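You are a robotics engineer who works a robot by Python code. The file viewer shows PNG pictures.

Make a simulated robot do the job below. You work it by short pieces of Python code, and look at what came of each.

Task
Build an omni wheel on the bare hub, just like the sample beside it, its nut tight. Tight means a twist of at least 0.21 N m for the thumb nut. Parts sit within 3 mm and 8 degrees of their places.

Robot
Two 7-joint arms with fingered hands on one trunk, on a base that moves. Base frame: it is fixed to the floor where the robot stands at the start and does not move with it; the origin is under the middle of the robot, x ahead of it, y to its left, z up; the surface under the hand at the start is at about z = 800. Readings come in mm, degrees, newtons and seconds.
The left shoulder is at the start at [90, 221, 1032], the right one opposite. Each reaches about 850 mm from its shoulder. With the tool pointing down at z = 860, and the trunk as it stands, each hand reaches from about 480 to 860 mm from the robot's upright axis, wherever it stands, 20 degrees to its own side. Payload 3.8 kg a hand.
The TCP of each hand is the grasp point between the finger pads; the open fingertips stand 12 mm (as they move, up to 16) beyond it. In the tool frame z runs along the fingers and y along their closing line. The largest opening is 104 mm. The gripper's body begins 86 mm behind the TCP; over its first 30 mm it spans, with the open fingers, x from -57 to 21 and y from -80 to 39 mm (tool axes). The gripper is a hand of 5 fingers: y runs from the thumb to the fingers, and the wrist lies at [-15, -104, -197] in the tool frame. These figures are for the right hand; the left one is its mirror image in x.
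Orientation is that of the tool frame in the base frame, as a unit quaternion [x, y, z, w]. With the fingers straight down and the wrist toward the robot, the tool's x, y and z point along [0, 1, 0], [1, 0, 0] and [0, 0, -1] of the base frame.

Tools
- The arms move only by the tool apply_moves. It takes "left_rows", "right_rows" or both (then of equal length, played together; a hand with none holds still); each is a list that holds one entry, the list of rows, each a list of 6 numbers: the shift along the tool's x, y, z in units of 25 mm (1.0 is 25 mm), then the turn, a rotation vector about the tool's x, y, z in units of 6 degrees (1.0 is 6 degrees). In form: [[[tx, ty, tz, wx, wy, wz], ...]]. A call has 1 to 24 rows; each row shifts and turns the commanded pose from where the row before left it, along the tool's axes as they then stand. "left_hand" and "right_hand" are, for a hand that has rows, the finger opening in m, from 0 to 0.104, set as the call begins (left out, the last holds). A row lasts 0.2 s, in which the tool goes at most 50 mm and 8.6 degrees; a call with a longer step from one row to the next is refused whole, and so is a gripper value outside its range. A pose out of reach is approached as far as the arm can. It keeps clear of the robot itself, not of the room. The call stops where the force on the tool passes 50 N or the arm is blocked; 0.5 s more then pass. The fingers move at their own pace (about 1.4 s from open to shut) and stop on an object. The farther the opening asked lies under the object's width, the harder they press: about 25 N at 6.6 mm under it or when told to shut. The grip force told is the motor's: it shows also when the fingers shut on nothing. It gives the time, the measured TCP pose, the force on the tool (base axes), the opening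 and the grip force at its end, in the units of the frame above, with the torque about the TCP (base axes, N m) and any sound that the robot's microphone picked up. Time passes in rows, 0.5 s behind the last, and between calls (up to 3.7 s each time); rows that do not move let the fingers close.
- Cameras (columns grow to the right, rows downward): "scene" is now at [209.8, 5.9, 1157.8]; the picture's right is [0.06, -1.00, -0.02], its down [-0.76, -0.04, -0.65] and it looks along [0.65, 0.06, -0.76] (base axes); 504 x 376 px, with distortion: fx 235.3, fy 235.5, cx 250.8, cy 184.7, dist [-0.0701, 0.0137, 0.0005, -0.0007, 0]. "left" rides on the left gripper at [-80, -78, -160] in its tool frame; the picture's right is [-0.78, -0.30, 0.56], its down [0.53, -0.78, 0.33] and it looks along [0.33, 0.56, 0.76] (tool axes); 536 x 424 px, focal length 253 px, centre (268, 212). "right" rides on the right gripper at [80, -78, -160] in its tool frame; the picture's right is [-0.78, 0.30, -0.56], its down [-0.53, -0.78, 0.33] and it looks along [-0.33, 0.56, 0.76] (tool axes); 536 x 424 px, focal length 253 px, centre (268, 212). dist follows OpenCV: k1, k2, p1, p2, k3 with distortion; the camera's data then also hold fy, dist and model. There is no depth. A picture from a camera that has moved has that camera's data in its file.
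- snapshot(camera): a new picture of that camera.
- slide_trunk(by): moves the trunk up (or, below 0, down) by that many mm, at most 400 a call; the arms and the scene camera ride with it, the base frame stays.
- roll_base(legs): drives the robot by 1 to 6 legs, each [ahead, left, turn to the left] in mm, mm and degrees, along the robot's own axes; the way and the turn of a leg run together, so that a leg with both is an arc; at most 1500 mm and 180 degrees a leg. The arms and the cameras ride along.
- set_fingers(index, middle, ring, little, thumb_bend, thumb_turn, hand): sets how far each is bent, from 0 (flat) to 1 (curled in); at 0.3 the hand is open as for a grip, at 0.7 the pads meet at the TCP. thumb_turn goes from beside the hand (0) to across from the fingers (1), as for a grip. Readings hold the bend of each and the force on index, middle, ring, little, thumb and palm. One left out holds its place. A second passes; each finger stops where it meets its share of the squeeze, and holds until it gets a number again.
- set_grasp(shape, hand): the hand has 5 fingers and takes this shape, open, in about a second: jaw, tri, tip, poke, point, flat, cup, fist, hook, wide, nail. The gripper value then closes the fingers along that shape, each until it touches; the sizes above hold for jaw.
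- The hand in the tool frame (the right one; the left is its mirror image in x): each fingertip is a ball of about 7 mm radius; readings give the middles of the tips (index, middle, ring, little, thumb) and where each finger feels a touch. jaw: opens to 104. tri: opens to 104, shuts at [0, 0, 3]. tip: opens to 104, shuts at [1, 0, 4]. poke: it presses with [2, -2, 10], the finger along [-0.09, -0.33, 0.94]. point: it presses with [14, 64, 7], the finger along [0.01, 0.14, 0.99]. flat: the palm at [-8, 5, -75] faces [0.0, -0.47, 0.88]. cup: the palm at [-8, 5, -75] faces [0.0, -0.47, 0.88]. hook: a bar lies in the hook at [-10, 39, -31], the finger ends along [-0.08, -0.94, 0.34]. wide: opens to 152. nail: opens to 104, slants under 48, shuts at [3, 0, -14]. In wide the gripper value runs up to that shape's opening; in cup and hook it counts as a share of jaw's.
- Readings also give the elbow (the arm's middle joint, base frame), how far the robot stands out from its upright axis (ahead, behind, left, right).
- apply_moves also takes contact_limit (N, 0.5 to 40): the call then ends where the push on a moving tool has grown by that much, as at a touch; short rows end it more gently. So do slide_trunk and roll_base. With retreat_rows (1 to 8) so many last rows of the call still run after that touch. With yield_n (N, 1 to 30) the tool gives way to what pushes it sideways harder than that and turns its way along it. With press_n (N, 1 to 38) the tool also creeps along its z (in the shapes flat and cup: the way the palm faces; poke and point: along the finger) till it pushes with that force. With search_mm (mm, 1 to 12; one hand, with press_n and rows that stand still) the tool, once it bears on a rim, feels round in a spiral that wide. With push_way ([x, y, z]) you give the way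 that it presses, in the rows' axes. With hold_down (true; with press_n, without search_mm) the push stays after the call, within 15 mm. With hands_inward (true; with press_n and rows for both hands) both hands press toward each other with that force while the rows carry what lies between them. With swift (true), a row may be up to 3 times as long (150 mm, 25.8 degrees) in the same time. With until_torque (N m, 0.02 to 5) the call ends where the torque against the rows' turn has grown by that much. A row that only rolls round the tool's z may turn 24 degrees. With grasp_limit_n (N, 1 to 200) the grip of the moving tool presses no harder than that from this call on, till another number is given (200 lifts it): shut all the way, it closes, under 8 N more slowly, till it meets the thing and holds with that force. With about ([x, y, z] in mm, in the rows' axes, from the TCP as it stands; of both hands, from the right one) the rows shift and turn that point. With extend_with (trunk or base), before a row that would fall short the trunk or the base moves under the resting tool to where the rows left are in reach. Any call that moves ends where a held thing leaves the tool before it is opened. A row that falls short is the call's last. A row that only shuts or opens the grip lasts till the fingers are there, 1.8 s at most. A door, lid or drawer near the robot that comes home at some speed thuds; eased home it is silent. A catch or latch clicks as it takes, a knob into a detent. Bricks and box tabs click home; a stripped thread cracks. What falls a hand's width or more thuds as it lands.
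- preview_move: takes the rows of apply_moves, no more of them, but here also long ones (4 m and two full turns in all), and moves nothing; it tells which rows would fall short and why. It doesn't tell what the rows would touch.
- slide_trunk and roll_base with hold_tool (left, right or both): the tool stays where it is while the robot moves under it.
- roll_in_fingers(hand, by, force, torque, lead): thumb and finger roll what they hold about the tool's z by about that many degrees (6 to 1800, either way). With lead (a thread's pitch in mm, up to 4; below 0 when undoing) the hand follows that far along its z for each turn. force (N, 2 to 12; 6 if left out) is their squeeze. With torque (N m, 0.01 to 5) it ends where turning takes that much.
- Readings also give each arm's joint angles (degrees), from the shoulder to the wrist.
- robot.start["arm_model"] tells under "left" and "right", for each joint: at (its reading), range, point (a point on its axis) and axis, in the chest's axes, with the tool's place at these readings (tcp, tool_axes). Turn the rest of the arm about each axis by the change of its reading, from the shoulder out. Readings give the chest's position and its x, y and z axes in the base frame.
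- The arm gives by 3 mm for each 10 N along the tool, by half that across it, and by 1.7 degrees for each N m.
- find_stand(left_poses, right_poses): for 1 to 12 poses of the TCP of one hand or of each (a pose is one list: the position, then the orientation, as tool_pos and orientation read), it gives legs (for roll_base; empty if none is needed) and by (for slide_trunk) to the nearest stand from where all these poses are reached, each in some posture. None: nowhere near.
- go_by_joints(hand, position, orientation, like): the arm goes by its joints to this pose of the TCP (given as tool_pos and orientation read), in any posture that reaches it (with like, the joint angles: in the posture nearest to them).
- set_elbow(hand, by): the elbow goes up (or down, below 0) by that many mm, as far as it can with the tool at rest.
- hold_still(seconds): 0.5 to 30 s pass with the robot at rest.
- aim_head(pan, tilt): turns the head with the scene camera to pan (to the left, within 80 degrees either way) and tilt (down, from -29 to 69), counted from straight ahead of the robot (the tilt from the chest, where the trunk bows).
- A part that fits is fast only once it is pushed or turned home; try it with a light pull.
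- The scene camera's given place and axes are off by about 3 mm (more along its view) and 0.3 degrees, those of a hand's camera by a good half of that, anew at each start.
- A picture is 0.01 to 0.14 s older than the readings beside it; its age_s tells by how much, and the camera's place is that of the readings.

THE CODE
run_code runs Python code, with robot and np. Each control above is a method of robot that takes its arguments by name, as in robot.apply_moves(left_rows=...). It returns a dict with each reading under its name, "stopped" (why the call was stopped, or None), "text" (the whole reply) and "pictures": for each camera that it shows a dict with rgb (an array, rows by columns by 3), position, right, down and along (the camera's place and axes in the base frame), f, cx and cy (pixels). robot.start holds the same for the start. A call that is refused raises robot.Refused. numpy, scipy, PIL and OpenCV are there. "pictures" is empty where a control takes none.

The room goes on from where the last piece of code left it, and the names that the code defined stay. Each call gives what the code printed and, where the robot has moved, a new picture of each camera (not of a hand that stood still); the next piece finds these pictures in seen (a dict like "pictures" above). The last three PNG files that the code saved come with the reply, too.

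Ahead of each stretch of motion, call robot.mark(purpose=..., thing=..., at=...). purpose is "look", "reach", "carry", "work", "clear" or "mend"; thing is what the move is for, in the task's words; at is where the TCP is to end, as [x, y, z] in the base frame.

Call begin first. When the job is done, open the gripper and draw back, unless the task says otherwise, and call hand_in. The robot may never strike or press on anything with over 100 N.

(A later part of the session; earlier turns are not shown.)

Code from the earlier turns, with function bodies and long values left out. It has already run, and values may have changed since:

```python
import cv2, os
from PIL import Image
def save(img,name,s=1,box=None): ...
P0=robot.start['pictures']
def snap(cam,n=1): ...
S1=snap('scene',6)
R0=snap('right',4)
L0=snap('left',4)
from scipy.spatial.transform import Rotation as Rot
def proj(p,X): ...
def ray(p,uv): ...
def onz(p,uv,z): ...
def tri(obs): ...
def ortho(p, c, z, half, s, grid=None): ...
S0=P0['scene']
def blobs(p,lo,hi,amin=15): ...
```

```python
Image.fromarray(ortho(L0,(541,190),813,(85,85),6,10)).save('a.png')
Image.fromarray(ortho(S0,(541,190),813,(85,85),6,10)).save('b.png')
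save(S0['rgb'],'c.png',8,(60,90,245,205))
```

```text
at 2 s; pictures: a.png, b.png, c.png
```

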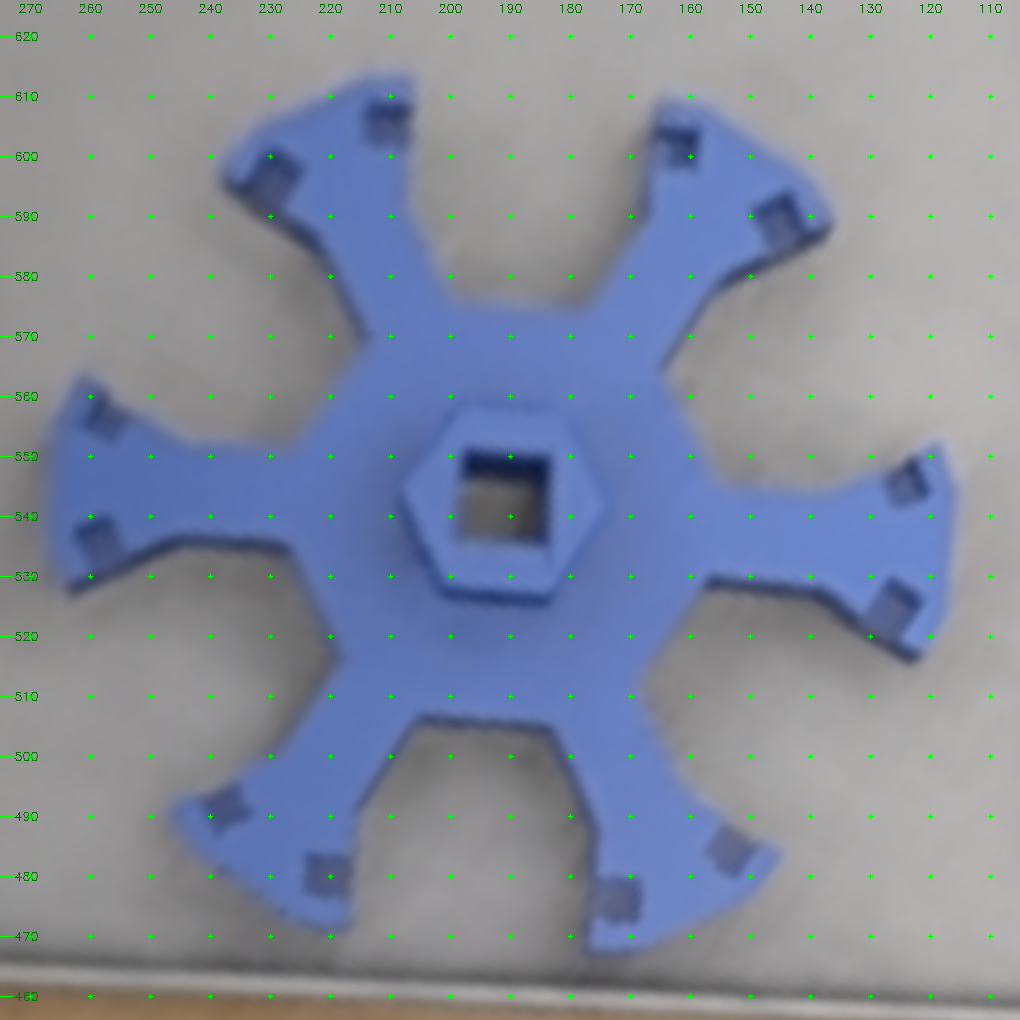

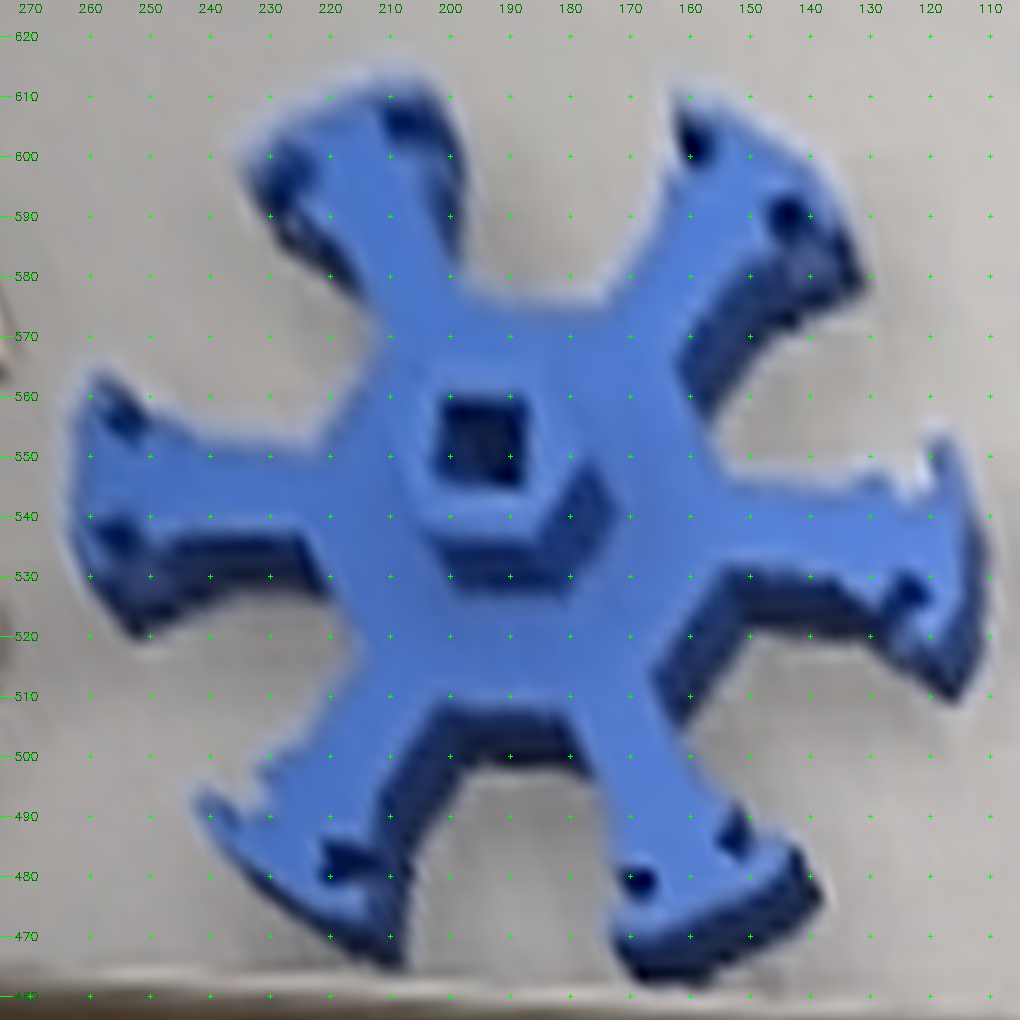

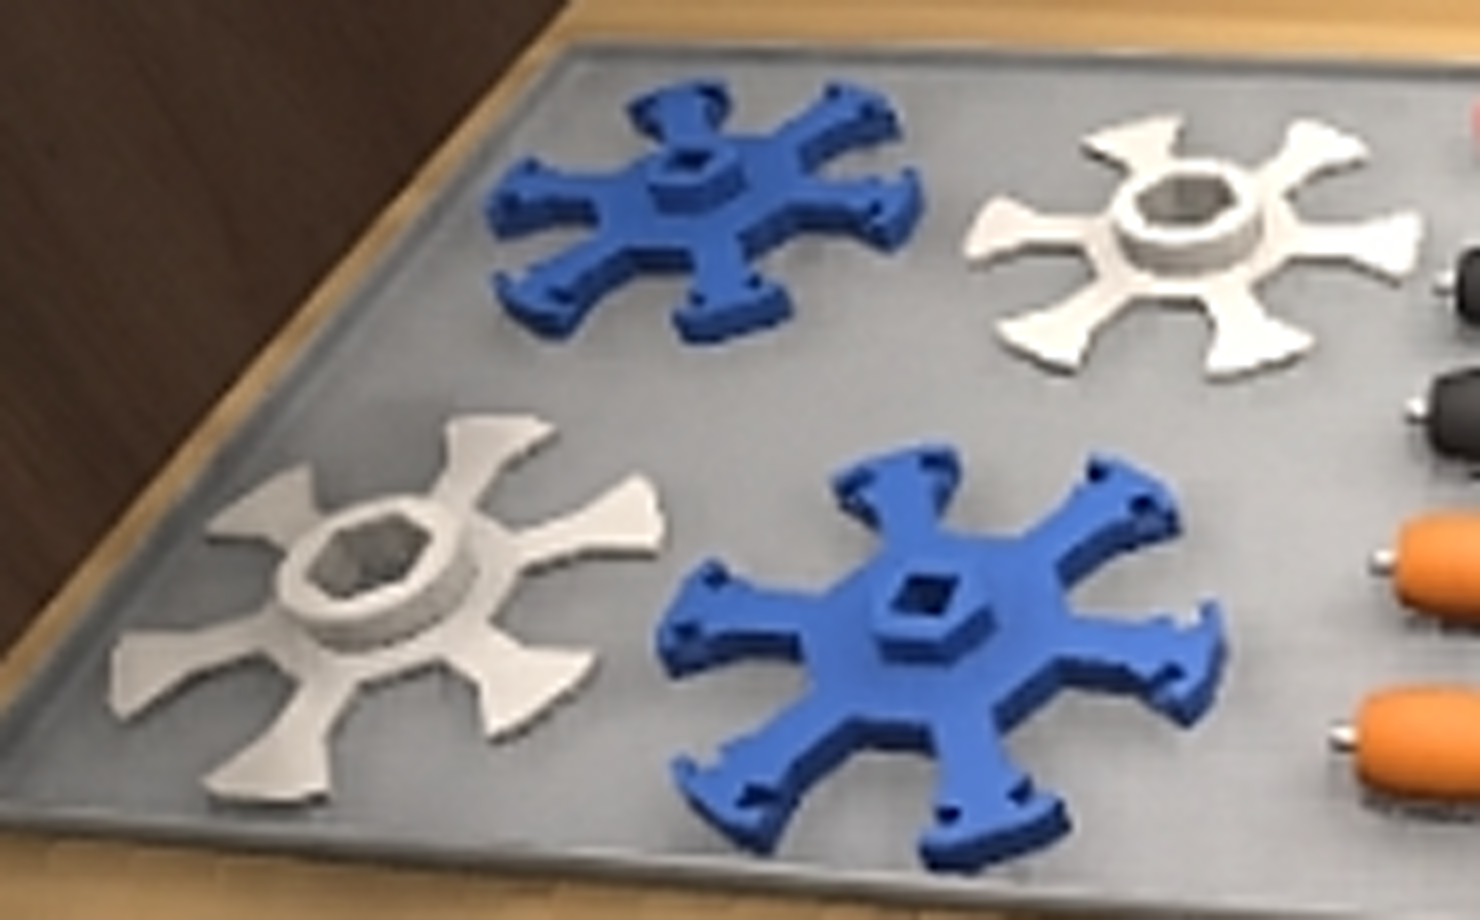

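```python
from scipy.ndimage import map_coordinates
def samp(p,uv):
    im=p['rgb'].astype(float)
    return np.stack([map_coordinates(im[...,k],[uv[...,1],uv[...,0]],order=1,mode='nearest') for k in range(3)],-1)
def overlay(p,curves,box,s,name=None,pts=None):
    x0,y0,x1,y1=[int(v) for v in box]; x0=max(x0,0);y0=max(y0,0)
    im=cv2.resize(np.ascontiguousarray(p['rgb'][y0:y1,x0:x1]),None,fx=s,fy=s,interpolation=cv2.INTER_CUBIC)
    for c in curves:
        uv=(proj(p,c)-[x0,y0]+.5)*s-.5
        cv2.polylines(im,[np.round(uv*16).astype(np.int32)],False,(0,255,0),1,cv2.LINE_AA,4)
    if pts is not None:
        for q in pts:
            uv=(np.array(q)-[x0,y0]+.5)*s-.5; cv2.circle(im,(int(round(uv[0])),int(round(uv[1]))),2,(255,0,255),-1)
    if name: Image.fromarray(im).save(name)
    return im
def circ(c,r,z,n=72,a0=0,a1=360):
    a=np.radians(np.linspace(a0,a1,n+1)); return np.stack([c[0]+r*np.cos(a),c[1]+r*np.sin(a),np.full(n+1,float(z))],-1)
def poly(c,apo,z,n,yaw):
    a=np.radians(yaw+180/n+np.arange(n+1)*360/n); r=apo/np.cos(np.pi/n)
    return np.stack([c[0]+r*np.cos(a),c[1]+r*np.sin(a),np.full(n+1,float(z))],-1)
def px(u,v,box,s): return np.array([(u+.5)/s-.5+box[0],(v+.5)/s-.5+box[1]])
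save(S0['rgb'],'a.png',14,(378,132,445,200))
tipS1=px(478,112,(168,128),14); tipR=px(788,402,(205,245),12)
print(tri([(S1,tipS1),(R0,tipR)]))
colS1=px(455,517,(168,128),14); colR=px(518,465,(205,245),12)
print(tri([(S1,colS1),(R0,colR)]))
print(tri([(S1,px(443,597,(168,128),14)),(R0,px(463,485,(205,245),12))]))
```

```text
(array([ 545.6450667 , -296.00579753,  905.71734514]), [array([-0.2 ,  0.07]), array([0.22, 0.16])])
(array([ 544.55804175, -295.02266948,  830.74825672]), [array([-0.42,  0.15]), array([0.42, 0.33])])
(array([ 542.06959538, -292.66404966,  817.01167518]), [array([-0.16,  0.05]), array([0.17, 0.12])])
at 2 s; pictures: a.png
```

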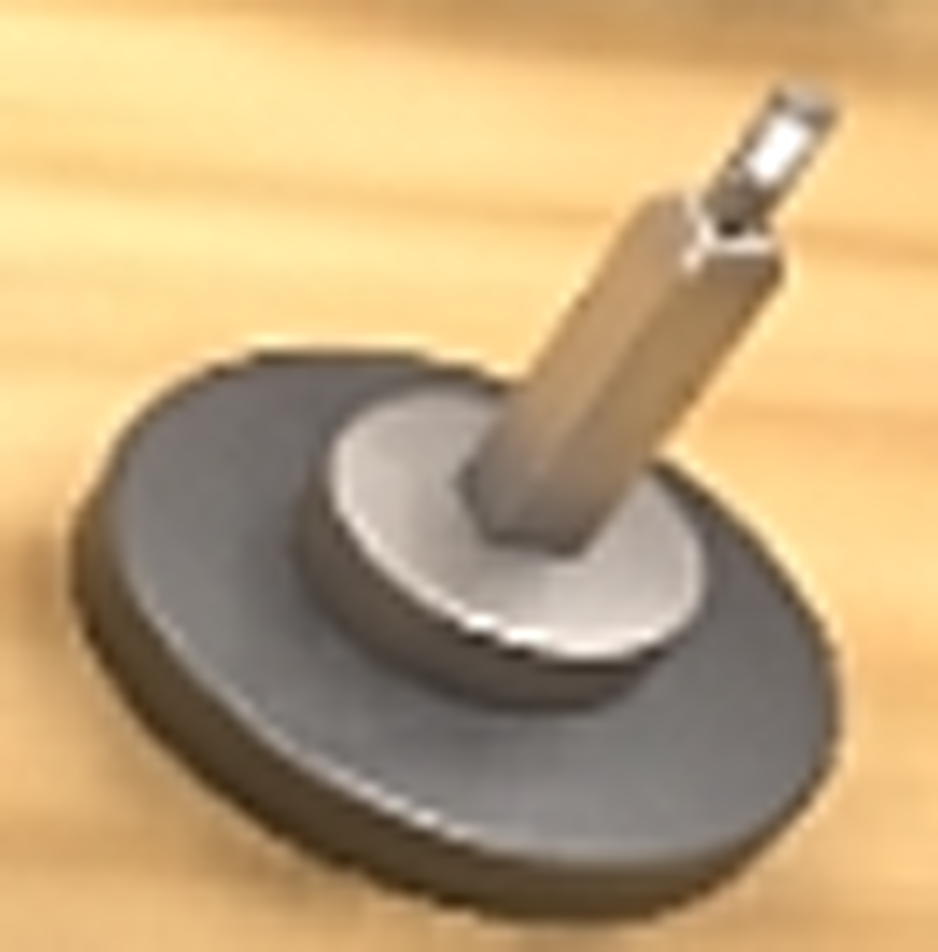

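```python
ims=[ortho(p,(544,-295),828,(35,35),7,10) for p in (S0,S1,R0)]
ims2=[ortho(p,(544,-295),886,(35,35),7,10) for p in (S0,S1,R0)]
Image.fromarray(np.vstack([np.hstack(ims),np.hstack(ims2)])).save('a.png')
def hubcurves(c,yaw,z0=801,zb=813,zc=828,zs=886,zt=904,rb=52,rc=26,a=7):
    cs=[circ(c,rb,z0),circ(c,rb,zb),circ(c,rc,zc),circ(c,rc,zb),poly(c,a,zc,4,yaw),poly(c,a,zs,4,yaw),circ(c,4,zt)]
    for k in range(4): cs.append(np.array([poly(c,a,zc,4,yaw)[k],poly(c,a,zs,4,yaw)[k]]))
    return cs
cs=hubcurves((544,-295),0)
i1=overlay(S0,cs,(378,132,445,202),8);i2=overlay(S1,cs,(168,128,232,198),8);i3=overlay(R0,cs,(210,250,280,320),8)
Image.fromarray(np.hstack([i1,i2,i3])).save('b.png')
```

```text
at 2 s; pictures: a.png, b.png
```

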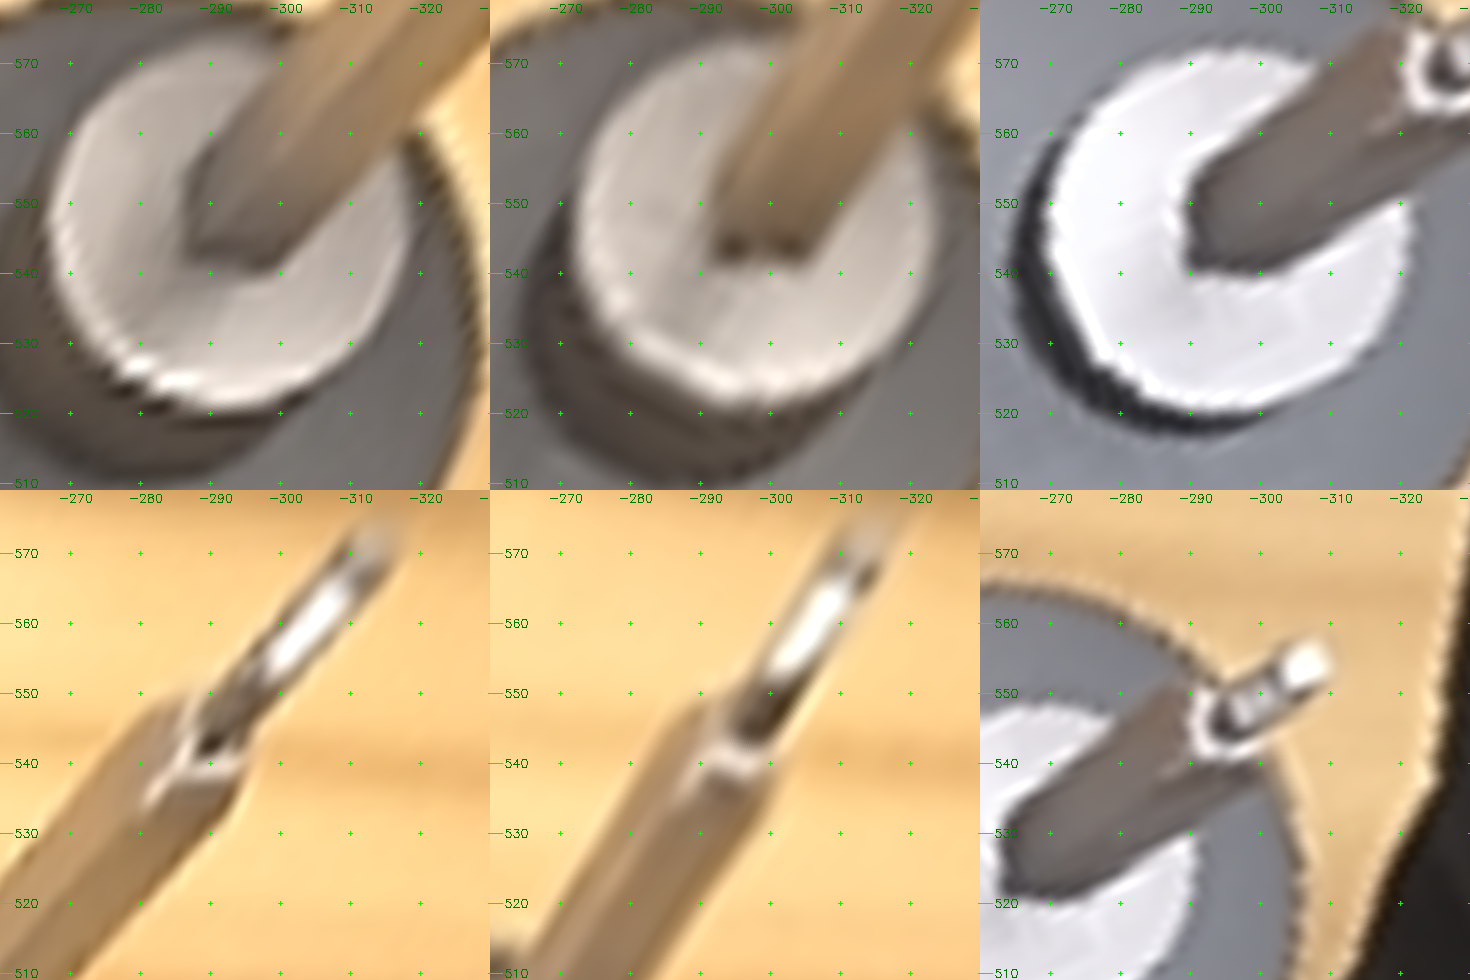

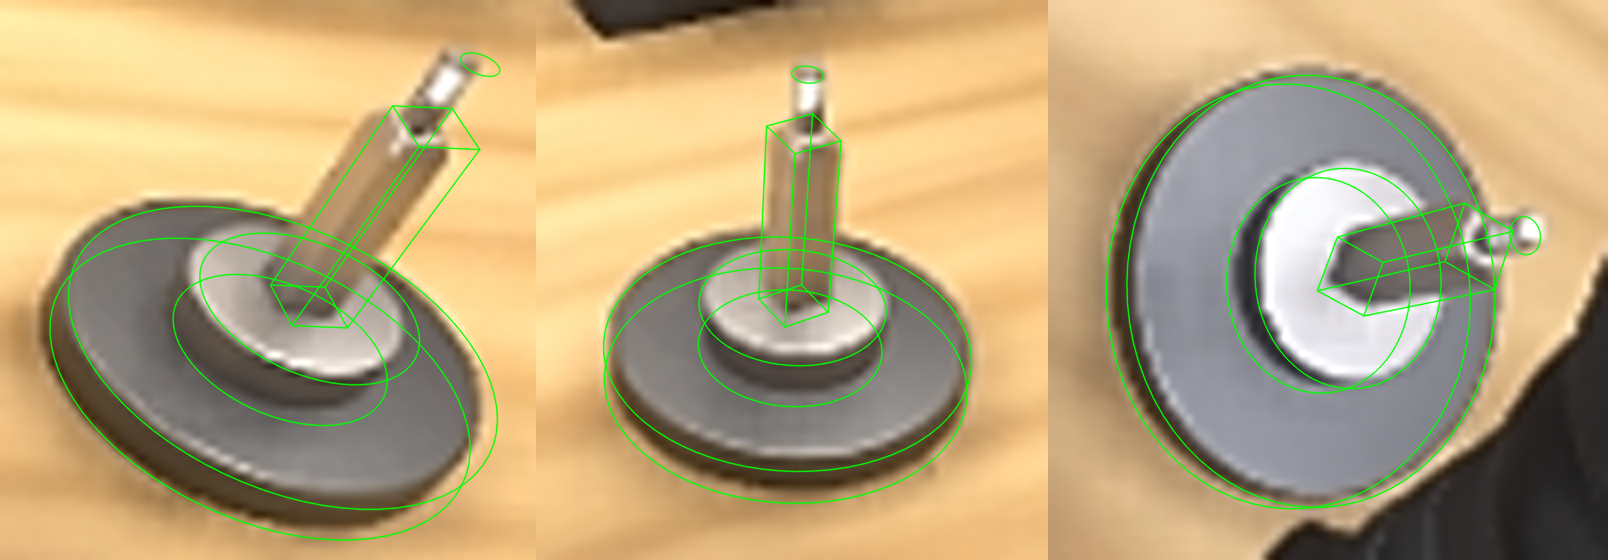

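```python
def Ryaw(psi,tilt=0,roll=0):
    # tool y along (cos psi, sin psi); z down. tilt>0: wrist leans to the thumb side
    c,s=np.cos(np.radians(psi)),np.sin(np.radians(psi))
    R=np.array([[-s,c,0],[c,s,0],[0,0,-1.]]).T
    return R@Rot.from_euler('x',-tilt,degrees=True).as_matrix()@Rot.from_euler('y',roll,degrees=True).as_matrix()
print(np.round(Ryaw(0,20)@np.array([0,0,-100]),1))
last=robot.start
def pose(h,r=None):
    r=r or last
    return np.array(r[h+'_tool_pos'],float),Rot.from_quat(r[h+'_orientation']).as_matrix()
def row(p0,R0_,p1,R1):
    return list(R0_.T@(p1-p0)/25)+list(np.degrees(Rot.from_matrix(R0_.T@R1).as_rotvec())/6)
def prev(h,poses):
    p,R=pose(h); rows=[]
    for q,Q in poses:
        q=np.array(q,float); rows.append([float(v) for v in row(p,R,q,Q)]); p,R=q,Q
    return robot.preview_move(**{h+'_rows':[rows]})
r=prev('left',[((541,191,900),Ryaw(-63)),((541,191,818),Ryaw(-63)),((541,191,950),Ryaw(-63)),((545,-295,950),Ryaw(-63)),((545,-295,845),Ryaw(-63))])
print(r)
r=prev('left',[((745,332,900),Ryaw(-3)),((745,332,818),Ryaw(-3)),((745,332,950),Ryaw(-3)),((545,-295,950),Ryaw(-93)),((545,-295,875),Ryaw(-93))])
print(r['text'])
r=prev('left',[((745,332,900),Ryaw(57)),((745,332,818),Ryaw(57)),((745,332,950),Ryaw(57)),((545,-295,950),Ryaw(-33)),((545,-295,875),Ryaw(-33))])
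print(r['text'])
for y in (0,20,-20):
    print(y,prev('right',[((790,52,900),Ryaw(y)),((790,52,810),Ryaw(y))])['text'])
print(prev('right',[((763,-87,900),Ryaw(0)),((763,-87,810),Ryaw(0))])['text'])
print(prev('right',[((693,48,900),Ryaw(0)),((693,48,816),Ryaw(0))])['text'])
print(prev('right',[((503,58,900),Ryaw(0)),((503,58,816),Ryaw(0))])['text'])
```

```text
[-34.2   0.   94. ]
{'stopped': None, 'text': 'left hand would fall short: row 4, 5 (row 4: the arm would meet the other arm; short by 102.0 mm and 0.0 degrees; another posture of the arm reaches the last pose; with extend_with the robot looks for a place from which the rows are in reach)\nleft fingertips at the last pose, as now bent (base frame): [[567.0, -350.0, 844.0], [583.0, -343.0, 843.0], [598.0, -336.0, 847.0], [610.0, -327.0, 866.0], [519.0, -243.0, 845.0]]', 'left hand would fall short': 'row 4, 5 (row 4: the arm would meet the other arm; short by 102.0 mm and 0.0 degrees; another posture of the arm reaches the last pose; with extend_with the robot looks for a place from which the rows are in reach)', 'left fingertips at the last pose, as now bent (base frame)': [[567.0, -350.0, 844.0], [583.0, -343.0, 843.0], [598.0, -336.0, 847.0], [610.0, -327.0, 866.0], [519.0, -243.0, 845.0]], 'pictures': {}}
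left hand would fall short: row 4, 5 (row 4: the arm would meet the other arm; short by 67.0 mm and 9.0 degrees; no clear posture reaches the last pose from here; it does with the base 100.0 mm ahead and 0.0 to the left; it does with the tool turned by [-2.0, -30.0, 0.0] degrees about the base axes; with extend_with the robot looks for a place from which the rows are in reach)
left fingertips at the last pose, as now bent (base frame): [[537.0, -353.0, 874.0], [554.0, -355.0, 873.0], [571.0, -357.0, 877.0], [586.0, -354.0, 896.0], [549.0, -236.0, 875.0]]
left hand would fall short: row 4, 5 (row 4: the arm would meet the other arm; short by 160.0 mm and 22.0 degrees; another posture of the arm reaches the last pose; with extend_with the robot looks for a place from which the rows are in reach)
left fingertips at the last pose, as now bent (base frame): [[591.0, -332.0, 874.0], [601.0, -318.0, 873.0], [611.0, -305.0, 877.0], [617.0, -290.0, 896.0], [496.0, -263.0, 875.0]]
0 right hand would fall short: row 1, 2 (row 1: the arm is stretched; short by 37.0 mm and 0.0 degrees; the last pose is in reach with the trunk moved by -100.0 mm; with extend_with the robot looks for a place from which the rows are in reach)
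right fingertips at the last pose, as now bent (base frame): [[847.0, 58.0, 808.0], [848.0, 41.0, 807.0], [848.0, 24.0, 811.0], [846.0, 9.0, 830.0], [730.0, 52.0, 809.0]]
20 right hand would fall short: row 1, 2 (row 1: joint 7 at its end (1 is at the shoulder); short by 33.0 mm and 1.0 degrees; the last pose is in reach with the trunk moved by -50.0 mm; with extend_with the robot looks for a place from which the rows are in reach)
right fingertips at the last pose, as now bent (base frame): [[842.0, 78.0, 808.0], [849.0, 62.0, 807.0], [854.0, 46.0, 811.0], [858.0, 31.0, 830.0], [734.0, 32.0, 809.0]]
-20 right hand would fall short: row 1, 2 (row 1: the arm is stretched; short by 53.0 mm and 2.0 degrees; no clear posture reaches the last pose from here; it does with the base 100.0 mm ahead and 0.0 to the left; with extend_with the robot looks for a place from which the rows are in reach)
right fingertips at the last pose, as now bent (base frame): [[846.0, 38.0, 808.0], [841.0, 22.0, 807.0], [835.0, 6.0, 811.0], [828.0, -8.0, 830.0], [734.0, 72.0, 809.0]]
every row is in reach
right fingertips at the last pose, as now bent (base frame): [[820.0, -81.0, 808.0], [821.0, -98.0, 807.0], [821.0, -115.0, 811.0], [819.0, -130.0, 830.0], [703.0, -87.0, 809.0]]
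every row is in reach
right fingertips at the last pose, as now bent (base frame): [[750.0, 54.0, 814.0], [751.0, 37.0, 813.0], [751.0, 20.0, 817.0], [749.0, 5.0, 836.0], [633.0, 48.0, 815.0]]
every row is in reach
right fingertips at the last pose, as now bent (base frame): [[560.0, 64.0, 814.0], [561.0, 47.0, 813.0], [561.0, 30.0, 817.0], [559.0, 15.0, 836.0], [443.0, 58.0, 815.0]]
at 2 s; pictures: scene
```

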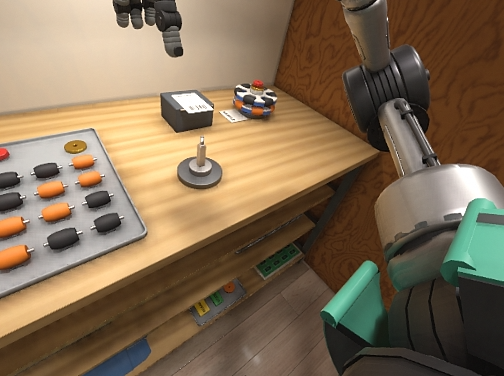

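```python
AM=robot.start['arm_model']
def fk(h,q,full=False):
    m=AM[h]; R=np.eye(3); t=np.zeros(3); pts=[];axs=[]
    for i in range(7):
        a=np.array(m['axis'][i]);a=a/np.linalg.norm(a);p=np.array(m['point'][i])
        pts.append(R@p+t);axs.append(R@a)
        Ri=Rot.from_rotvec(a*np.radians(q[i]-m['at'][i])).as_matrix()
        t=t+R@(p-Ri@p); R=R@Ri
    P=R@np.array(m['tcp'])+t; Q=R@np.array(m['tool_axes']).T
    return (P,Q,np.array(pts),np.array(axs)) if full else (P,Q)
CH_p=np.array(robot.start['chest position']); CH_R=np.array(robot.start['chest axes']).T
def ik(h,P,Q,q0,base=(0,0,0),iters=60,chp=None,chR=None):
    chp=CH_p if chp is None else chp; chR=CH_R if chR is None else chR
    Rb=Rot.from_euler('z',base[2],degrees=True).as_matrix()
    Pc=chR.T@(Rb.T@(np.array(P,float)-[base[0],base[1],0])-chp); Qc=chR.T@Rb.T@Q
    rg=np.array(AM[h]['range']); q=np.array(q0,float); mid=rg.mean(1); half=(rg[:,1]-rg[:,0])/2
    for it in range(iters):
        p,R,pts,axs=fk(h,q,True)
        e=np.r_[(Pc-p)/200,Rot.from_matrix(Qc@R.T).as_rotvec()]
        J=np.vstack([np.cross(axs,p-pts).T/200,axs.T])
        u=(q-mid)/half
        w=np.where(np.abs(u)>0.985,0.05,1.0)
        Jw=J*w; Jp=Jw.T@np.linalg.inv(Jw@Jw.T+1e-3*np.eye(6))
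        n=np.linalg.norm(e); e2=e*min(1,0.4/max(n,1e-9))
        g=-0.15*u**5*(1 if it<iters-12 else 0)
        J0=np.linalg.pinv(J,1e-3)
        dq=w*(Jp@e2)+(np.eye(7)-J0@J)@g
        q=np.clip(q+np.degrees(dq),rg[:,0],rg[:,1])
    p,R=fk(h,q); 
    return q,np.linalg.norm(Pc-p),np.degrees(np.linalg.norm(Rot.from_matrix(Qc@R.T).as_rotvec()))
def margin(h,q):
    rg=np.array(AM[h]['range']); return np.minimum(q-rg[:,0],rg[:,1]-q).min()
qR=np.array(AM['right']['at']); qL=np.array(AM['left']['at'])
import time
t0=time.time()
for h,q0 in (('right',qR),('right',qR+[0,0,0,0,180,-230,180])):
    q=ik(h,(545,-295,835),Ryaw(0),q0)[0]
    for sg in (1,-1):
        qq=q
        for y in range(0,151,15):
            qq,e,a=ik(h,(545,-295,835),Ryaw(sg*y),qq,iters=40)
            print(sg*y,np.round(qq),round(e,1),round(a,1))
print(time.time()-t0)
```

```text
0 [  77.   78.  -58.  120. -119.   68. -135.] 0.0 0.0
15 [  81.   80.  -63.  117. -107.   59. -156.] 0.0 0.0
30 [ 140.   79. -126.  114.  -90.   48. -172.] 4.3 3.6
45 [ 115.   80.  -99.  113.  -90.   52. -172.] 21.2 18.1
60 [  66.   75.  -43.  110.  -92.   64. -172.] 26.2 36.1
75 [ 158.   74. -145.  116.  -81.   42. -172.] 42.0 46.8
90 [  22.   31.   15.   84. -100.  113. -172.] 203.1 102.5
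105 [ 165.   84. -146.  107.  -60.   56. -172.] 66.4 93.5
120 [ 86.  50. -56.  70. -71. 109.  84.] 0.0 0.0
135 [107.  49. -91.  65. -56. 107.  66.] 0.0 0.0
150 [ 114.   43. -104.   61.  -53.  110.   51.] 0.0 0.0
0 [  77.   78.  -58.  120. -119.   68. -135.] 0.0 0.0
-15 [  86.   75.  -68.  122. -126.   77. -117.] 0.0 0.0
-30 [  96.   71.  -79.  121. -128.   86. -100.] 0.0 0.0
-45 [ 108.   66.  -91.  118. -126.   94.  -84.] 0.0 0.0
-60 [ 117.   60. -102.  114. -120.  100.  -68.] 0.0 0.0
-75 [ 124.   53. -110.  108. -112.  104.  -54.] 0.0 0.0
-90 [ 127.   47. -116.  101. -102.  106.  -41.] 0.0 0.0
-105 [ 128.   42. -119.   94.  -93.  108.  -30.] 0.0 0.0
-120 [ 128.   39. -121.   86.  -84.  110.  -20.] 0.0 0.0
-135 [ 127.   36. -121.   79.  -76.  112.  -10.] 0.0 0.0
-150 [ 125.   35. -121.   72.  -69.  114.    0.] 0.0 0.0
0 [ 56.  73. -35. 120.  58. -73.  41.] 0.0 0.0
15 [ 57.  76. -36. 117.  70. -65.  22.] 0.0 0.0
30 [ 58.  76. -36. 112.  82. -63.   1.] 0.0 0.0
45 [ 60.  73. -37. 106.  93. -66. -20.] 0.0 0.0
60 [ 63.  69. -38.  99. 100. -74. -39.] 0.0 0.0
75 [ 69.  64. -42.  91. 105. -82. -55.] 0.0 0.0
90 [ 78.  61. -50.  84. 110. -90. -69.] 0.0 0.0
105 [ 87.  57. -61.  76. 114. -97. -84.] 0.0 0.0
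120 [  96.   53.  -73.   70.  118. -103.  -98.] 0.0 0.0
135 [ 103.   48.  -83.   65.  120. -109. -113.] 0.0 0.0
150 [ 108.   44.  -92.   61.  120. -113. -127.] 0.0 0.0
0 [ 56.  73. -35. 120.  58. -73.  41.] 0.0 0.0
-15 [ 64.  71. -44. 122.  50. -82.  59.] 0.0 0.0
-30 [ 75.  68. -56. 121.  47. -92.  75.] 0.0 0.0
-45 [  89.   64.  -71.  118.   48. -100.   92.] 0.0 0.0
-60 [ 104.   60.  -87.  114.   54. -105.  109.] 0.0 0.0
-75 [ 115.   54. -100.  108.   64. -108.  124.] 0.0 0.0
-90 [ 122.   49. -109.  101.   74. -109.  138.] 0.0 0.0
-105 [ 125.   43. -115.   94.   85. -110.  150.] 0.0 0.0
-120 [ 127.   39. -119.   86.   95. -111.  160.] 0.0 0.0
-135 [ 128.   36. -123.   79.  105. -111.  170.] 0.0 0.0
-150 [ 138.   24. -147.   72.  130. -102.  172.] 1.4 0.8
1.2652614116668701
at 2 s; pictures: none, as the robot has not moved
```

```python
print('base front',onz(S0,(250,366),250),onz(S0,(250,366),300),'table edge',onz(S0,(28,214),800),onz(S0,(500,252),800))
print('door',onz(S0,(100,150),0),onz(S0,(20,190),0))
HUB=np.array([545,-295.])
def seatpose(th,psi,tilt,z):
    c=HUB+63*np.array([np.cos(np.radians(th)),np.sin(np.radians(th))])
    out=np.cos(np.radians(th-psi))>0   # index outside
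    return (c[0],c[1],z),Ryaw(psi,-tilt if out else tilt)
def evalstand(b,verbose=False):
    poses=[('plateA',(541,191,820),Ryaw(-3)),('plateB',(745,332,820),Ryaw(-3)),('plateBup',(745,332,900),Ryaw(-3)),('covA',(553,352,815),Ryaw(0)),('covB',(727,159,815),Ryaw(0)),
     ('nut',(790,52,810),Ryaw(0)),('wash',(763,-87,810),Ryaw(0)),('r1',(503,58,816),Ryaw(-2)),('r2',(497,-78,816),Ryaw(-2)),('hub0',(545,-295,940),Ryaw(-3)),('hub90',(545,-295,940),Ryaw(-93)),('hub0l',(545,-295,845),Ryaw(-3)),('hub90l',(545,-295,845),Ryaw(-93))]
    for k in range(12):
        th=-3+30*k; psi=(th+160)%180-160+0
        if psi>0: psi-=180
        P,Q=seatpose(th,psi,20,836 if k%2==0 else 863); poses.append(('s%d/%d'%(th,psi),P,Q))
    out=[]
    for n,P,Q in poses:
        q,e,a=ik('right',P,Q,[90,65,-70,100,-110,80,-100],b,iters=40)
        out.append((n,margin('right',q),e,a,q))
        if verbose: print(n,np.round(q),round(e,1),round(a,1))
    return out
for b in [(40,250,0),(50,200,0),(50,150,15),(30,100,25)]:
    o=evalstand(b); print(b,[(n,round(m),round(e),round(a)) for n,m,e,a,q in o if m<8 or e>1])
_=evalstand((50,200,0),True)
```

```text
base front [235.71531078  26.78901002 250.        ] [234.28794183  25.63848072 300.        ] table edge [418.13399169 460.09518572 800.        ] [ 386.39360414 -393.44703776  800.        ]
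door [1489.49362755 1285.23847344    0.        ] [1068.60659638 1678.08384879    0.        ]
(40, 250, 0) [('r1', 4, 0, 0), ('r2', 8, 0, 0), ('hub0', 0, 5, 5), ('hub90', 2, 0, 0), ('hub0l', 0, 4, 4), ('s-3/-3', 0, 10, 9), ('s27/-153', 0, 26, 10), ('s57/-123', 0, 0, 0), ('s87/-93', 0, 0, 0), ('s177/-3', 0, 43, 2), ('s207/-153', 1, 0, 0)]
(50, 200, 0) [('plateBup', 7, 0, 0), ('r1', 3, 0, 0), ('r2', 2, 0, 0), ('hub0', 2, 0, 0), ('hub90', 0, 0, 0), ('hub0l', 4, 0, 0), ('hub90l', 7, 0, 0), ('s-3/-3', 0, 2, 2), ('s27/-153', 0, 25, 10), ('s57/-123', 0, 0, 0), ('s87/-93', 0, 0, 0), ('s147/-33', 2, 0, 0), ('s207/-153', 0, 0, 0)]
(50, 150, 15) [('r1', 0, 30, 5), ('r2', 0, 61, 6), ('hub0', 4, 0, 0), ('hub0l', 6, 0, 0), ('s-3/-3', 3, 0, 0), ('s27/-153', 0, 44, 13), ('s57/-123', 0, 24, 6), ('s87/-93', 0, 52, 12), ('s117/-63', 0, 6, 1), ('s147/-33', 0, 63, 6), ('s177/-3', 0, 26, 4)]
(30, 100, 25) [('r1', 0, 30, 5), ('r2', 0, 81, 9), ('hub0', 8, 0, 0), ('hub0l', 7, 0, 0), ('s-3/-3', 7, 0, 0), ('s27/-153', 0, 67, 18), ('s57/-123', 0, 60, 14), ('s117/-63', 0, 22, 3), ('s147/-33', 0, 53, 9), ('s177/-3', 0, 103, 15)]
plateA [ 114.   30. -100.  121. -124.   85.  -83.] 0.0 0.0
plateB [ 108.  -15.  -98.   38. -115.   67. -117.] 0.0 0.0
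plateBup [ 115.  -16.  -94.   35. -110.   72. -122.] 0.0 0.0
covA [ 116.   -1. -101.   92. -118.   82.  -81.] 0.0 0.0
covB [ 108.   24.  -96.   81. -121.   67. -115.] 0.0 0.0
nut [ 106.   30.  -93.   68. -115.   58. -134.] 0.0 0.0
wash [ 102.   49.  -88.   76. -111.   56. -147.] 0.0 0.0
r1 [  99.   63.  -87.  141. -131.   84.  -99.] 0.0 0.0
r2 [  81.   94.  -69.  142. -124.   64. -121.] 0.0 0.0
hub0 [  92.  100.  -60.  105.  -90.   68. -170.] 0.0 0.0
hub90 [ 135.   76. -105.  101. -117.  115.  -74.] 0.0 0.0
hub0l [  81.  103.  -67.  108.  -93.   50. -168.] 0.0 0.0
hub90l [ 103.   79.  -84.  104. -124.  108.  -68.] 0.0 0.0
s-3/-3 [ 116.   74.  -98.   77.  -90.   75. -172.] 2.2 2.1
s27/-153 [ 121.   25. -147.   34.  -70.  115.  -38.] 24.6 9.7
s57/-123 [ 130.   40. -136.   77.  -94.  115.  -34.] 0.0 0.0
s87/-93 [ 138.   60. -131.  110. -119.  115.  -47.] 0.0 0.0
s117/-63 [  85.   88.  -78.  133. -151.  102.  -74.] 0.0 0.0
s147/-33 [  82.  118.  -75.  142. -147.   56.  -96.] 0.0 0.0
s177/-3 [  62.  129.  -73.  127. -124.    3. -134.] 0.0 0.0
s207/-153 [ 95.  87. -70.  95. -96. 115. -21.] 0.0 0.0
s237/-123 [  92.   87.  -71.   91. -105.  105.  -55.] 0.0 0.0
s267/-93 [  98.   83.  -72.   85. -109.  100.  -88.] 0.0 0.0
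s297/-63 [  96.   80.  -74.   81. -108.   88. -117.] 0.0 0.0
s327/-33 [ 101.   76.  -75.   76. -103.   85. -147.] 0.0 0.0
at 2 s; pictures: none, as the robot has not moved
```

```python
b=(0,0,0)
for n,P,Q in [('A',(541,191,820),Ryaw(-63)),('Aup',(541,191,900),Ryaw(-63)),('Ahub',(545,-295,940),Ryaw(-63)),('Ahubl',(545,-295,845),Ryaw(-63)),('B',(745,332,820),Ryaw(57)),('Bup',(745,332,900),Ryaw(57)),('Bhub',(545,-295,940),Ryaw(-33)),('Bhubl',(545,-295,872),Ryaw(-33)),
   ('cA',(553,352,815),Ryaw(-20)),('cB',(727,159,815),Ryaw(-20)),('chub',(545,-295,930),Ryaw(-48)),('nut',(790,52,810),Ryaw(-14))]:
    q,e,a=ik('left',P,Q,qL,b); print(n,np.round(q),round(e,1),round(a,1),np.round(CH_p+CH_R@fk('left',q,True)[2][3]))
for k in range(12):
    th=-3+30*k
    for psi in (th,th-180,th-360):
        if -170<psi<35:
            s=''
            for tilt in (0,20):
                P,Q=seatpose(th,psi,tilt,836 if k%2==0 else 863)
                q,e,a=ik('right',P,Q,[90,65,-70,100,-110,80,-100],b)
                s+=' | %s %.0f %.0f'%(np.round(q).astype(int),e,a)
            print(th,psi,'thumb in' if (th-psi)%360==0 else 'index in',s)
```

```text
A [ 58.  52. -32. 106.  84. -79. -27.] 0.0 0.0 [237. 444. 907.]
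Aup [ 74.  55. -39. 105.  92. -83. -22.] 0.0 0.0 [257. 451. 955.]
Ahub [114. -23. -78.  41.  87. -64.   2.] 0.0 0.0 [ 346.   83. 1073.]
Ahubl [101. -20. -79.  47.  75. -59.   4.] 0.0 0.0 [ 354.   93. 1013.]
B [ 87.  23. -46.  51.  18. -91.  68.] 0.0 0.0 [358. 318. 958.]
Bup [ 98.  24. -53.  49.  25. -95.  66.] 0.0 0.0 [ 366.  320. 1007.]
Bhub [122. -23. -90.  48.  80. -66.  43.] 7.1 0.7 [ 338.   80. 1101.]
Bhubl [109. -23. -85.  51.  64. -67.  46.] 0.0 0.0 [ 348.   81. 1045.]
cA [ 32.  60.  -3. 108.  67. -75.  -1.] 0.0 0.0 [159. 475. 901.]
cB [ 75.  22. -36.  69.  43. -75.   4.] 0.0 0.0 [340. 316. 909.]
chub [114. -22. -80.  48.  76. -66.  24.] 0.0 0.0 [ 348.   86. 1070.]
nut [ 94.  -1. -48.  28.  41. -60.   9.] 0.0 0.0 [380. 193. 988.]
-3 -3 thumb in  | [ 100   69  -83  106 -117   65 -135] 0 0 | [ 107   56  -87   86  -99   79 -147] 0 0
27 27 thumb in  | [ 117   68  -98  102  -91   54 -172] 0 0 | [ 111   54  -88   86  -90   79 -172] 3 3
27 -153 index in  | [ 125   15 -135   44  -55  115  -11] 0 0 | [ 120    4 -147   30  -51  115  -21] 30 18
57 -123 index in  | [ 125   25 -121   72  -78  110  -19] 0 0 | [ 125    3 -147   53  -64  115  -30] 0 0
87 -93 index in  | [ 133   35 -119   96  -90  106  -34] 0 0 | [ 136   18 -131   91  -88  111  -31] 0 0
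117 -63 index in  | [ 125   51 -111  118 -112  102  -53] 0 0 | [ 135   35 -128  120 -115  107  -39] 0 0
147 -33 index in  | [ 110   71  -88  132 -123   95  -89] 0 0 | [ 111   70  -99  142 -148  100  -78] 0 0
177 -3 index in  | [  84   89  -67  134 -119   67 -126] 0 0 | [  78  100  -74  144 -153   51 -105] 11 1
207 27 index in  | [  81   94  -60  123  -90   56 -172] 5 4 | [  76   96  -62  132 -103   32 -172] 68 9
207 -153 thumb in  | [ 134   47 -124   88  -67  115    7] 0 0 | [ 123   66 -101  104  -79  109   12] 0 0
237 -123 thumb in  | [ 129   51 -120   94  -88  112  -20] 0 0 | [116  67 -98 103 -92 106 -23] 0 0
267 -93 thumb in  | [ 129   56 -113  100 -106  109  -49] 0 0 | [118  66 -96  98 -99 103 -57] 0 0
297 -63 thumb in  | [ 115   62 -100  105 -123   97  -75] 0 0 | [ 110   63  -91   93 -105   93  -88] 0 0
327 -33 thumb in  | [ 108   66  -88  107 -124   83 -105] 0 0 | [ 112   59  -89   88 -102   88 -119] 0 0
at 2 s; pictures: none, as the robot has not moved
```

```python
print('table corner',onz(S1,(378,151),800),onz(S1,(275,86),800),'sample',onz(S1,(257.7,83),900))
lib=r'''
def rz(d): return Rot.from_euler('z',d,degrees=True).as_matrix()
def ngon(apo,n,a0=0):
    a=np.radians(a0+180/n+np.arange(n)*360/n); r=apo/np.cos(np.pi/n); return np.stack([r*np.cos(a),r*np.sin(a)],-1)
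def disc(r,n=48):
    a=np.arange(n)*2*np.pi/n; return np.stack([r*np.cos(a),r*np.sin(a)],-1)
def prism(out,z0,z1,T,cam,ctop,cside,holes=(),nb=1,chole=None):
    R,t=T; c=R.T@(cam-t); W=lambda P: np.asarray(P,float)@R.T+t
    fs=[]
    for j,pl in enumerate([out]+[h[::-1] for h in holes]):
        a=pl; b=np.roll(pl,-1,0); n=np.stack([b[:,1]-a[:,1],a[:,0]-b[:,0]],-1); m=(a+b)/2
        vis=((c[:2]-m)*n).sum(1)>0
        for i in np.nonzero(vis)[0]:
            k=cside+int(((np.degrees(np.arctan2(n[i,1],n[i,0]))+180/nb+7)%360)//(360/nb))%nb
            if j>0 and chole is not None: k=chole
            fs.append((-np.linalg.norm(c[:2]-m[i]),k,[W([[a[i,0],a[i,1],z0],[b[i,0],b[i,1],z0],[b[i,0],b[i,1],z1],[a[i,0],a[i,1],z1]])]))
    fs.sort(key=lambda f:f[0])
    return [(k,P) for d,k,P in fs]+[(ctop,[W(np.c_[pl,np.full(len(pl),z1)]) for pl in [out]+list(holes)])]
def star(ri,wi,rk,w,ro,pocket=None):
    pts=[]
    xo=np.sqrt(ro**2-w**2); a0=np.degrees(np.arctan2(w,xo))
    for k in range(6):
        h=[(ri,wi),(rk,w)]
        if pocket is not None:
            rc,pw,pl=pocket; h+=[(rc-pw,w),(rc-pw,pl),(rc+pw,pl),(rc+pw,w)]
        h+=[(xo,w)]
        loc=[(x,-y) for x,y in h[::-1]]+h+[(ro*np.cos(np.radians(a)),ro*np.sin(np.radians(a))) for a in np.linspace(a0,60-a0,5)[1:-1]]
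        pts.append(np.array(loc)@rz(60*k)[:2,:2].T)
    return np.vstack(pts)
def getT(v):
    if 'T' in v:
        R0,t0=v['T']
        return R0@Rot.from_rotvec(np.radians([v.get('rx',0),v.get('ry',0),0])).as_matrix()@rz(v.get('yaw',0)), t0+np.array([v.get('x',0),v.get('y',0),v.get('z',0)])
    return Rot.from_rotvec(np.radians([v.get('rx',0),v.get('ry',0),0])).as_matrix()@rz(v['yaw']),np.array([v['x'],v['y'],v['z']])
def m_plate(v,cam):   # origin: middle of the top face of the disc
    T=getT(v)
    f=prism(star(v['ri'],v['wi'],v['rk'],v['w'],v['ro']),-v['th'],-v['pd'],T,cam,1,2,[ngon(v['sq'],4)],6,8)
    f+=prism(star(v['ri'],v['wi'],v['rk'],v['w'],v['ro'],(v['rc'],v['pw'],v['pl'])),-v['pd'],0,T,cam,9,2,[ngon(v['sq'],4)],6,8)
    f+=prism(ngon(v['hx'],6),0,v['bh'],T,cam,10,11,[ngon(v['sq'],4)],6,8)
    return f
def m_cover(v,cam):
    T=getT(v)
    f=prism(star(v['ri'],v['wi'],v['rk'],v['w'],v['ro']),-v['th'],0,T,cam,1,2,[ngon(v['hx'],6)],1,3)
    f+=prism(disc(v['br']),0,v['bh'],T,cam,4,5,[ngon(v['hx'],6)],3,3)
    return f
def hullf(k,P): return (k,('hull',P))
def m_hub(v,cam):    # origin: middle of the collar top
    T=getT(v); R,t=T
    f=prism(disc(v['rb']),-v['hc']-v['hb'],-v['hc'],T,cam,1,2)
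    f+=prism(disc(v['rc']),-v['hc'],0,T,cam,3,4)
    f+=prism(ngon(v['a'],4),0,v['h1'],T,cam,5,6,(),4)
    P=np.vstack([np.c_[ngon(v['a'],4),[v['h1']]*4],np.c_[ngon(v['a2'],4),[v['h2']]*4]])
    f+=[hullf(5,P@R.T+t),(10,[P[4:]@R.T+t])]
    f+=prism(disc(v['rs'],16),v['h2'],v['h3'],T,cam,11,12)
    return f
def m_ring(v,cam):   # origin: middle of top
    return prism(disc(v['r']),-v['th'],0,getT(v),cam,1,2,[disc(v['rh'],20)],1,3)
def m_roller(v,cam):  # axis along local y
    R,t=getT(v); c=R.T@(cam-t); d=disc(1,24)
    ring=lambda r,y: np.c_[r*d[:,0],np.full(24,y),r*d[:,1]]@R.T+t
    ys=np.linspace(-1,1,9); body=np.vstack([ring(v['r']-(v['r']-v['re'])*y*y,y*v['hl']) for y in ys])
    pin=lambda s: hullf(2 if s>0 else 3,np.vstack([ring(v['rp'],s*v['hl']),ring(v['rp'],s*v['pl'])]))
    return [pin(s) for s in (1,-1) if c[1]*s<v['hl']]+[hullf(1,body)]+[pin(s) for s in (1,-1) if c[1]*s>=v['hl']]
def labels(p,faces,roi,ss=4):
    x0,y0,x1,y1=roi; L=np.zeros(((y1-y0)*ss,(x1-x0)*ss),np.uint8)
    cv=lambda P: np.round((((proj(p,P)-[x0,y0])+.5)*ss-.5)*16).astype(np.int32)
    for k,P in faces:
        if isinstance(P,tuple): cv2.fillPoly(L,[cv2.convexHull(cv(P[1]))],int(k),8,4)
        else: cv2.fillPoly(L,[cv(q) for q in P],int(k),8,4)
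    return L
def cover_(L,ks,ss,sig):
    h,w=L.shape[0]//ss,L.shape[1]//ss
    return np.stack([cv2.GaussianBlur(cv2.resize((L==k).astype(np.float32),(w,h),interpolation=cv2.INTER_AREA),(0,0),sig) for k in ks],0)
def getroi(p,faces,m=7):
    uv=np.vstack([proj(p,P[1]) if isinstance(P,tuple) else proj(p,np.vstack(P)) for k,P in faces]); H,W=p['rgb'].shape[:2]
    return (int(max(0,uv[:,0].min()-m)),int(max(0,uv[:,1].min()-m)),int(min(W,uv[:,0].max()+m)),int(min(H,uv[:,1].max()+m)))
STEP={'yaw':.4,'rx':.6,'ry':.6}
def linear(p,model,v,free,mask=None,sig=.7,loc=4,ss=4,rob=14,step=None):
    faces=model(v,p['position']); roi=getroi(p,faces); x0,y0,x1,y1=roi
    I=p['rgb'][y0:y1,x0:x1].astype(np.float32); L=labels(p,faces,roi,ss); ks=np.unique(L)
    Wt=cover_(L,ks,ss,sig); M=np.ones(I.shape[:2],np.float32) if mask is None else mask[y0:y1,x0:x1].astype(np.float32)
    A=(Wt*M).reshape(len(ks),-1).T
    G=np.linalg.solve(A.T@A+.05*np.eye(len(ks)),A.T@(I*M[...,None]).reshape(-1,3)+.05*I.mean((0,1)))
    C=[]
    for i in range(len(ks)):
        w=(np.clip((Wt[i]-.85)/.15,0,1)*M).astype(np.float32)
        C.append((cv2.GaussianBlur(I*w[...,None],(0,0),loc)+.01*G[i])/(cv2.GaussianBlur(w,(0,0),loc)[...,None]+.01))
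    C=np.array(C,np.float32); syn=lambda W_: np.einsum('khw,khwc->hwc',W_,C)/np.maximum(W_.sum(0),1e-3)[...,None]
    S=syn(Wt); sel=(Wt.max(0)<.97)&(M>0); res=(I-S)[sel]
    dist=np.linalg.norm(getT(v)[1]-p['position']); J=[]
    for n in free:
        h=(step or {}).get(n,STEP.get(n,.5*dist/p['f']*.7)); o=[]
        for s in (1,-1):
            u=dict(v); u[n]=u.get(n,0)+s*h; o.append(syn(cover_(labels(p,model(u,p['position']),roi,ss),ks,ss,sig))[sel])
        J.append(((o[0]-o[1])/(2*h)))
    J=np.array(J).transpose(1,2,0) if free else None
    e=np.linalg.norm(res,axis=1)/1.73; w=1/(1+(e/rob)**2)
    if not free: return None,None,np.sqrt((w*e*e).sum()/w.sum()),(I,S,roi)
    Jw=(J*w[:,None,None]).reshape(-1,len(free))
    return Jw.T@J.reshape(-1,len(free)),Jw.T@res.reshape(-1),np.sqrt((w*e*e).sum()/w.sum()),(I,S,roi)
def fit(ps,model,v,free,masks=None,it=8,prior=None,show=None,**kw):
    ps=ps if isinstance(ps,list) else [ps]; v=dict(v); v0=dict(v); free=free.split() if isinstance(free,str) else free
    masks=masks if isinstance(masks,list) else [masks]*len(ps)
    for i in range(it):
        H=np.zeros((len(free),)*2); g=np.zeros(len(free)); es=[];vis=[]
        for p,m in zip(ps,masks):
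            k=dict(kw); 
            if i<it//3: k.update(rob=40,loc=8)
            a,b,e,z=linear(p,model,v,free,m,**k); H+=a/(e*e*12); g+=b/(e*e*12); es.append(round(float(e),1)); vis.append(z)
        for j,n in enumerate(free):
            s=(prior or {}).get(n,10.); H[j,j]+=1/s**2; g[j]+=(v0.get(n,0)-v.get(n,0))/s**2
        d=np.linalg.solve(H,g)
        for j,n in enumerate(free): v[n]=v.get(n,0)+float(np.clip(d[j]*1.15,-3,3))
    sd=np.sqrt(np.diag(np.linalg.inv(H))); v['_sd']=dict(zip(free,sd)); v['_e']=es; v['_H']=H
    v['_txt']=' '.join('%s=%.2f(%.2f)'%(n,v[n],s) for n,s in zip(free,sd))+' err %s last %.2f'%(es,np.abs(d).max())
    if show: Image.fromarray(montage([drawfit(p,model,v) for p in ps])).save(show)
    return v
def drawfit(p,model,v,size=700):
    faces=model(v,p['position']); roi=getroi(p,faces); x0,y0,x1,y1=roi
    s=int(max(2,min(12,size//max(x1-x0,y1-y0)))); L=labels(p,faces,roi,s)
    im=cv2.resize(np.ascontiguousarray(p['rgb'][y0:y1,x0:x1]),None,fx=s,fy=s,interpolation=cv2.INTER_CUBIC)
    e=np.zeros(L.shape,bool); e[1:]|=L[1:]!=L[:-1]; e[:,1:]|=L[:,1:]!=L[:,:-1]
    im[e]=(im[e]*.35+np.array([0,255,0])*.65).astype(np.uint8); return im
def montage(ims):
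    h=max(i.shape[0] for i in ims); return np.hstack([np.pad(i,((0,h-i.shape[0]),(0,4),(0,0))) for i in ims])
'''
open('lib.py','w').write(lib); exec(lib)
PL=dict(ri=34.5,wi=11,rk=50,w=20.5,ro=75.5,th=10,pd=5,rc=63,pw=3.5,pl=28,hx=15,bh=10,sq=7.5)
t0=time.time()
vA=fit(L0,m_plate,dict(PL,x=541,y=191,z=813,yaw=-3),'x y yaw ri wi rk w ro rc pw pl sq',show='a.png'); print(vA['_txt'],time.time()-t0)
vS=fit(S0,m_plate,dict(vA,x=541.5,y=188),'x y z yaw th bh pd hx',show='b.png'); print(vS['_txt'])
```

```text
table corner [ 364.80741004 -911.86438364  800.        ] [ 930.72755869 -944.95283475  800.        ] sample [ 766.8693531  -655.36317548  900.        ]
x=540.39(0.03) y=191.44(0.03) yaw=-4.73(0.03) ri=34.64(0.06) wi=11.15(0.09) rk=51.23(0.13) w=20.35(0.04) ro=75.38(0.06) rc=62.78(0.06) pw=3.53(0.06) pl=27.95(0.08) sq=7.56(0.07) err [6.5] last 0.05 2.8009397983551025
x=545.05(0.24) y=190.78(0.15) z=808.96(0.28) yaw=-4.55(0.08) th=11.16(0.18) bh=11.16(0.29) pd=6.01(0.47) hx=15.02(0.24) err [10.8] last 0.12
at 2 s; pictures: a.png, b.png
```

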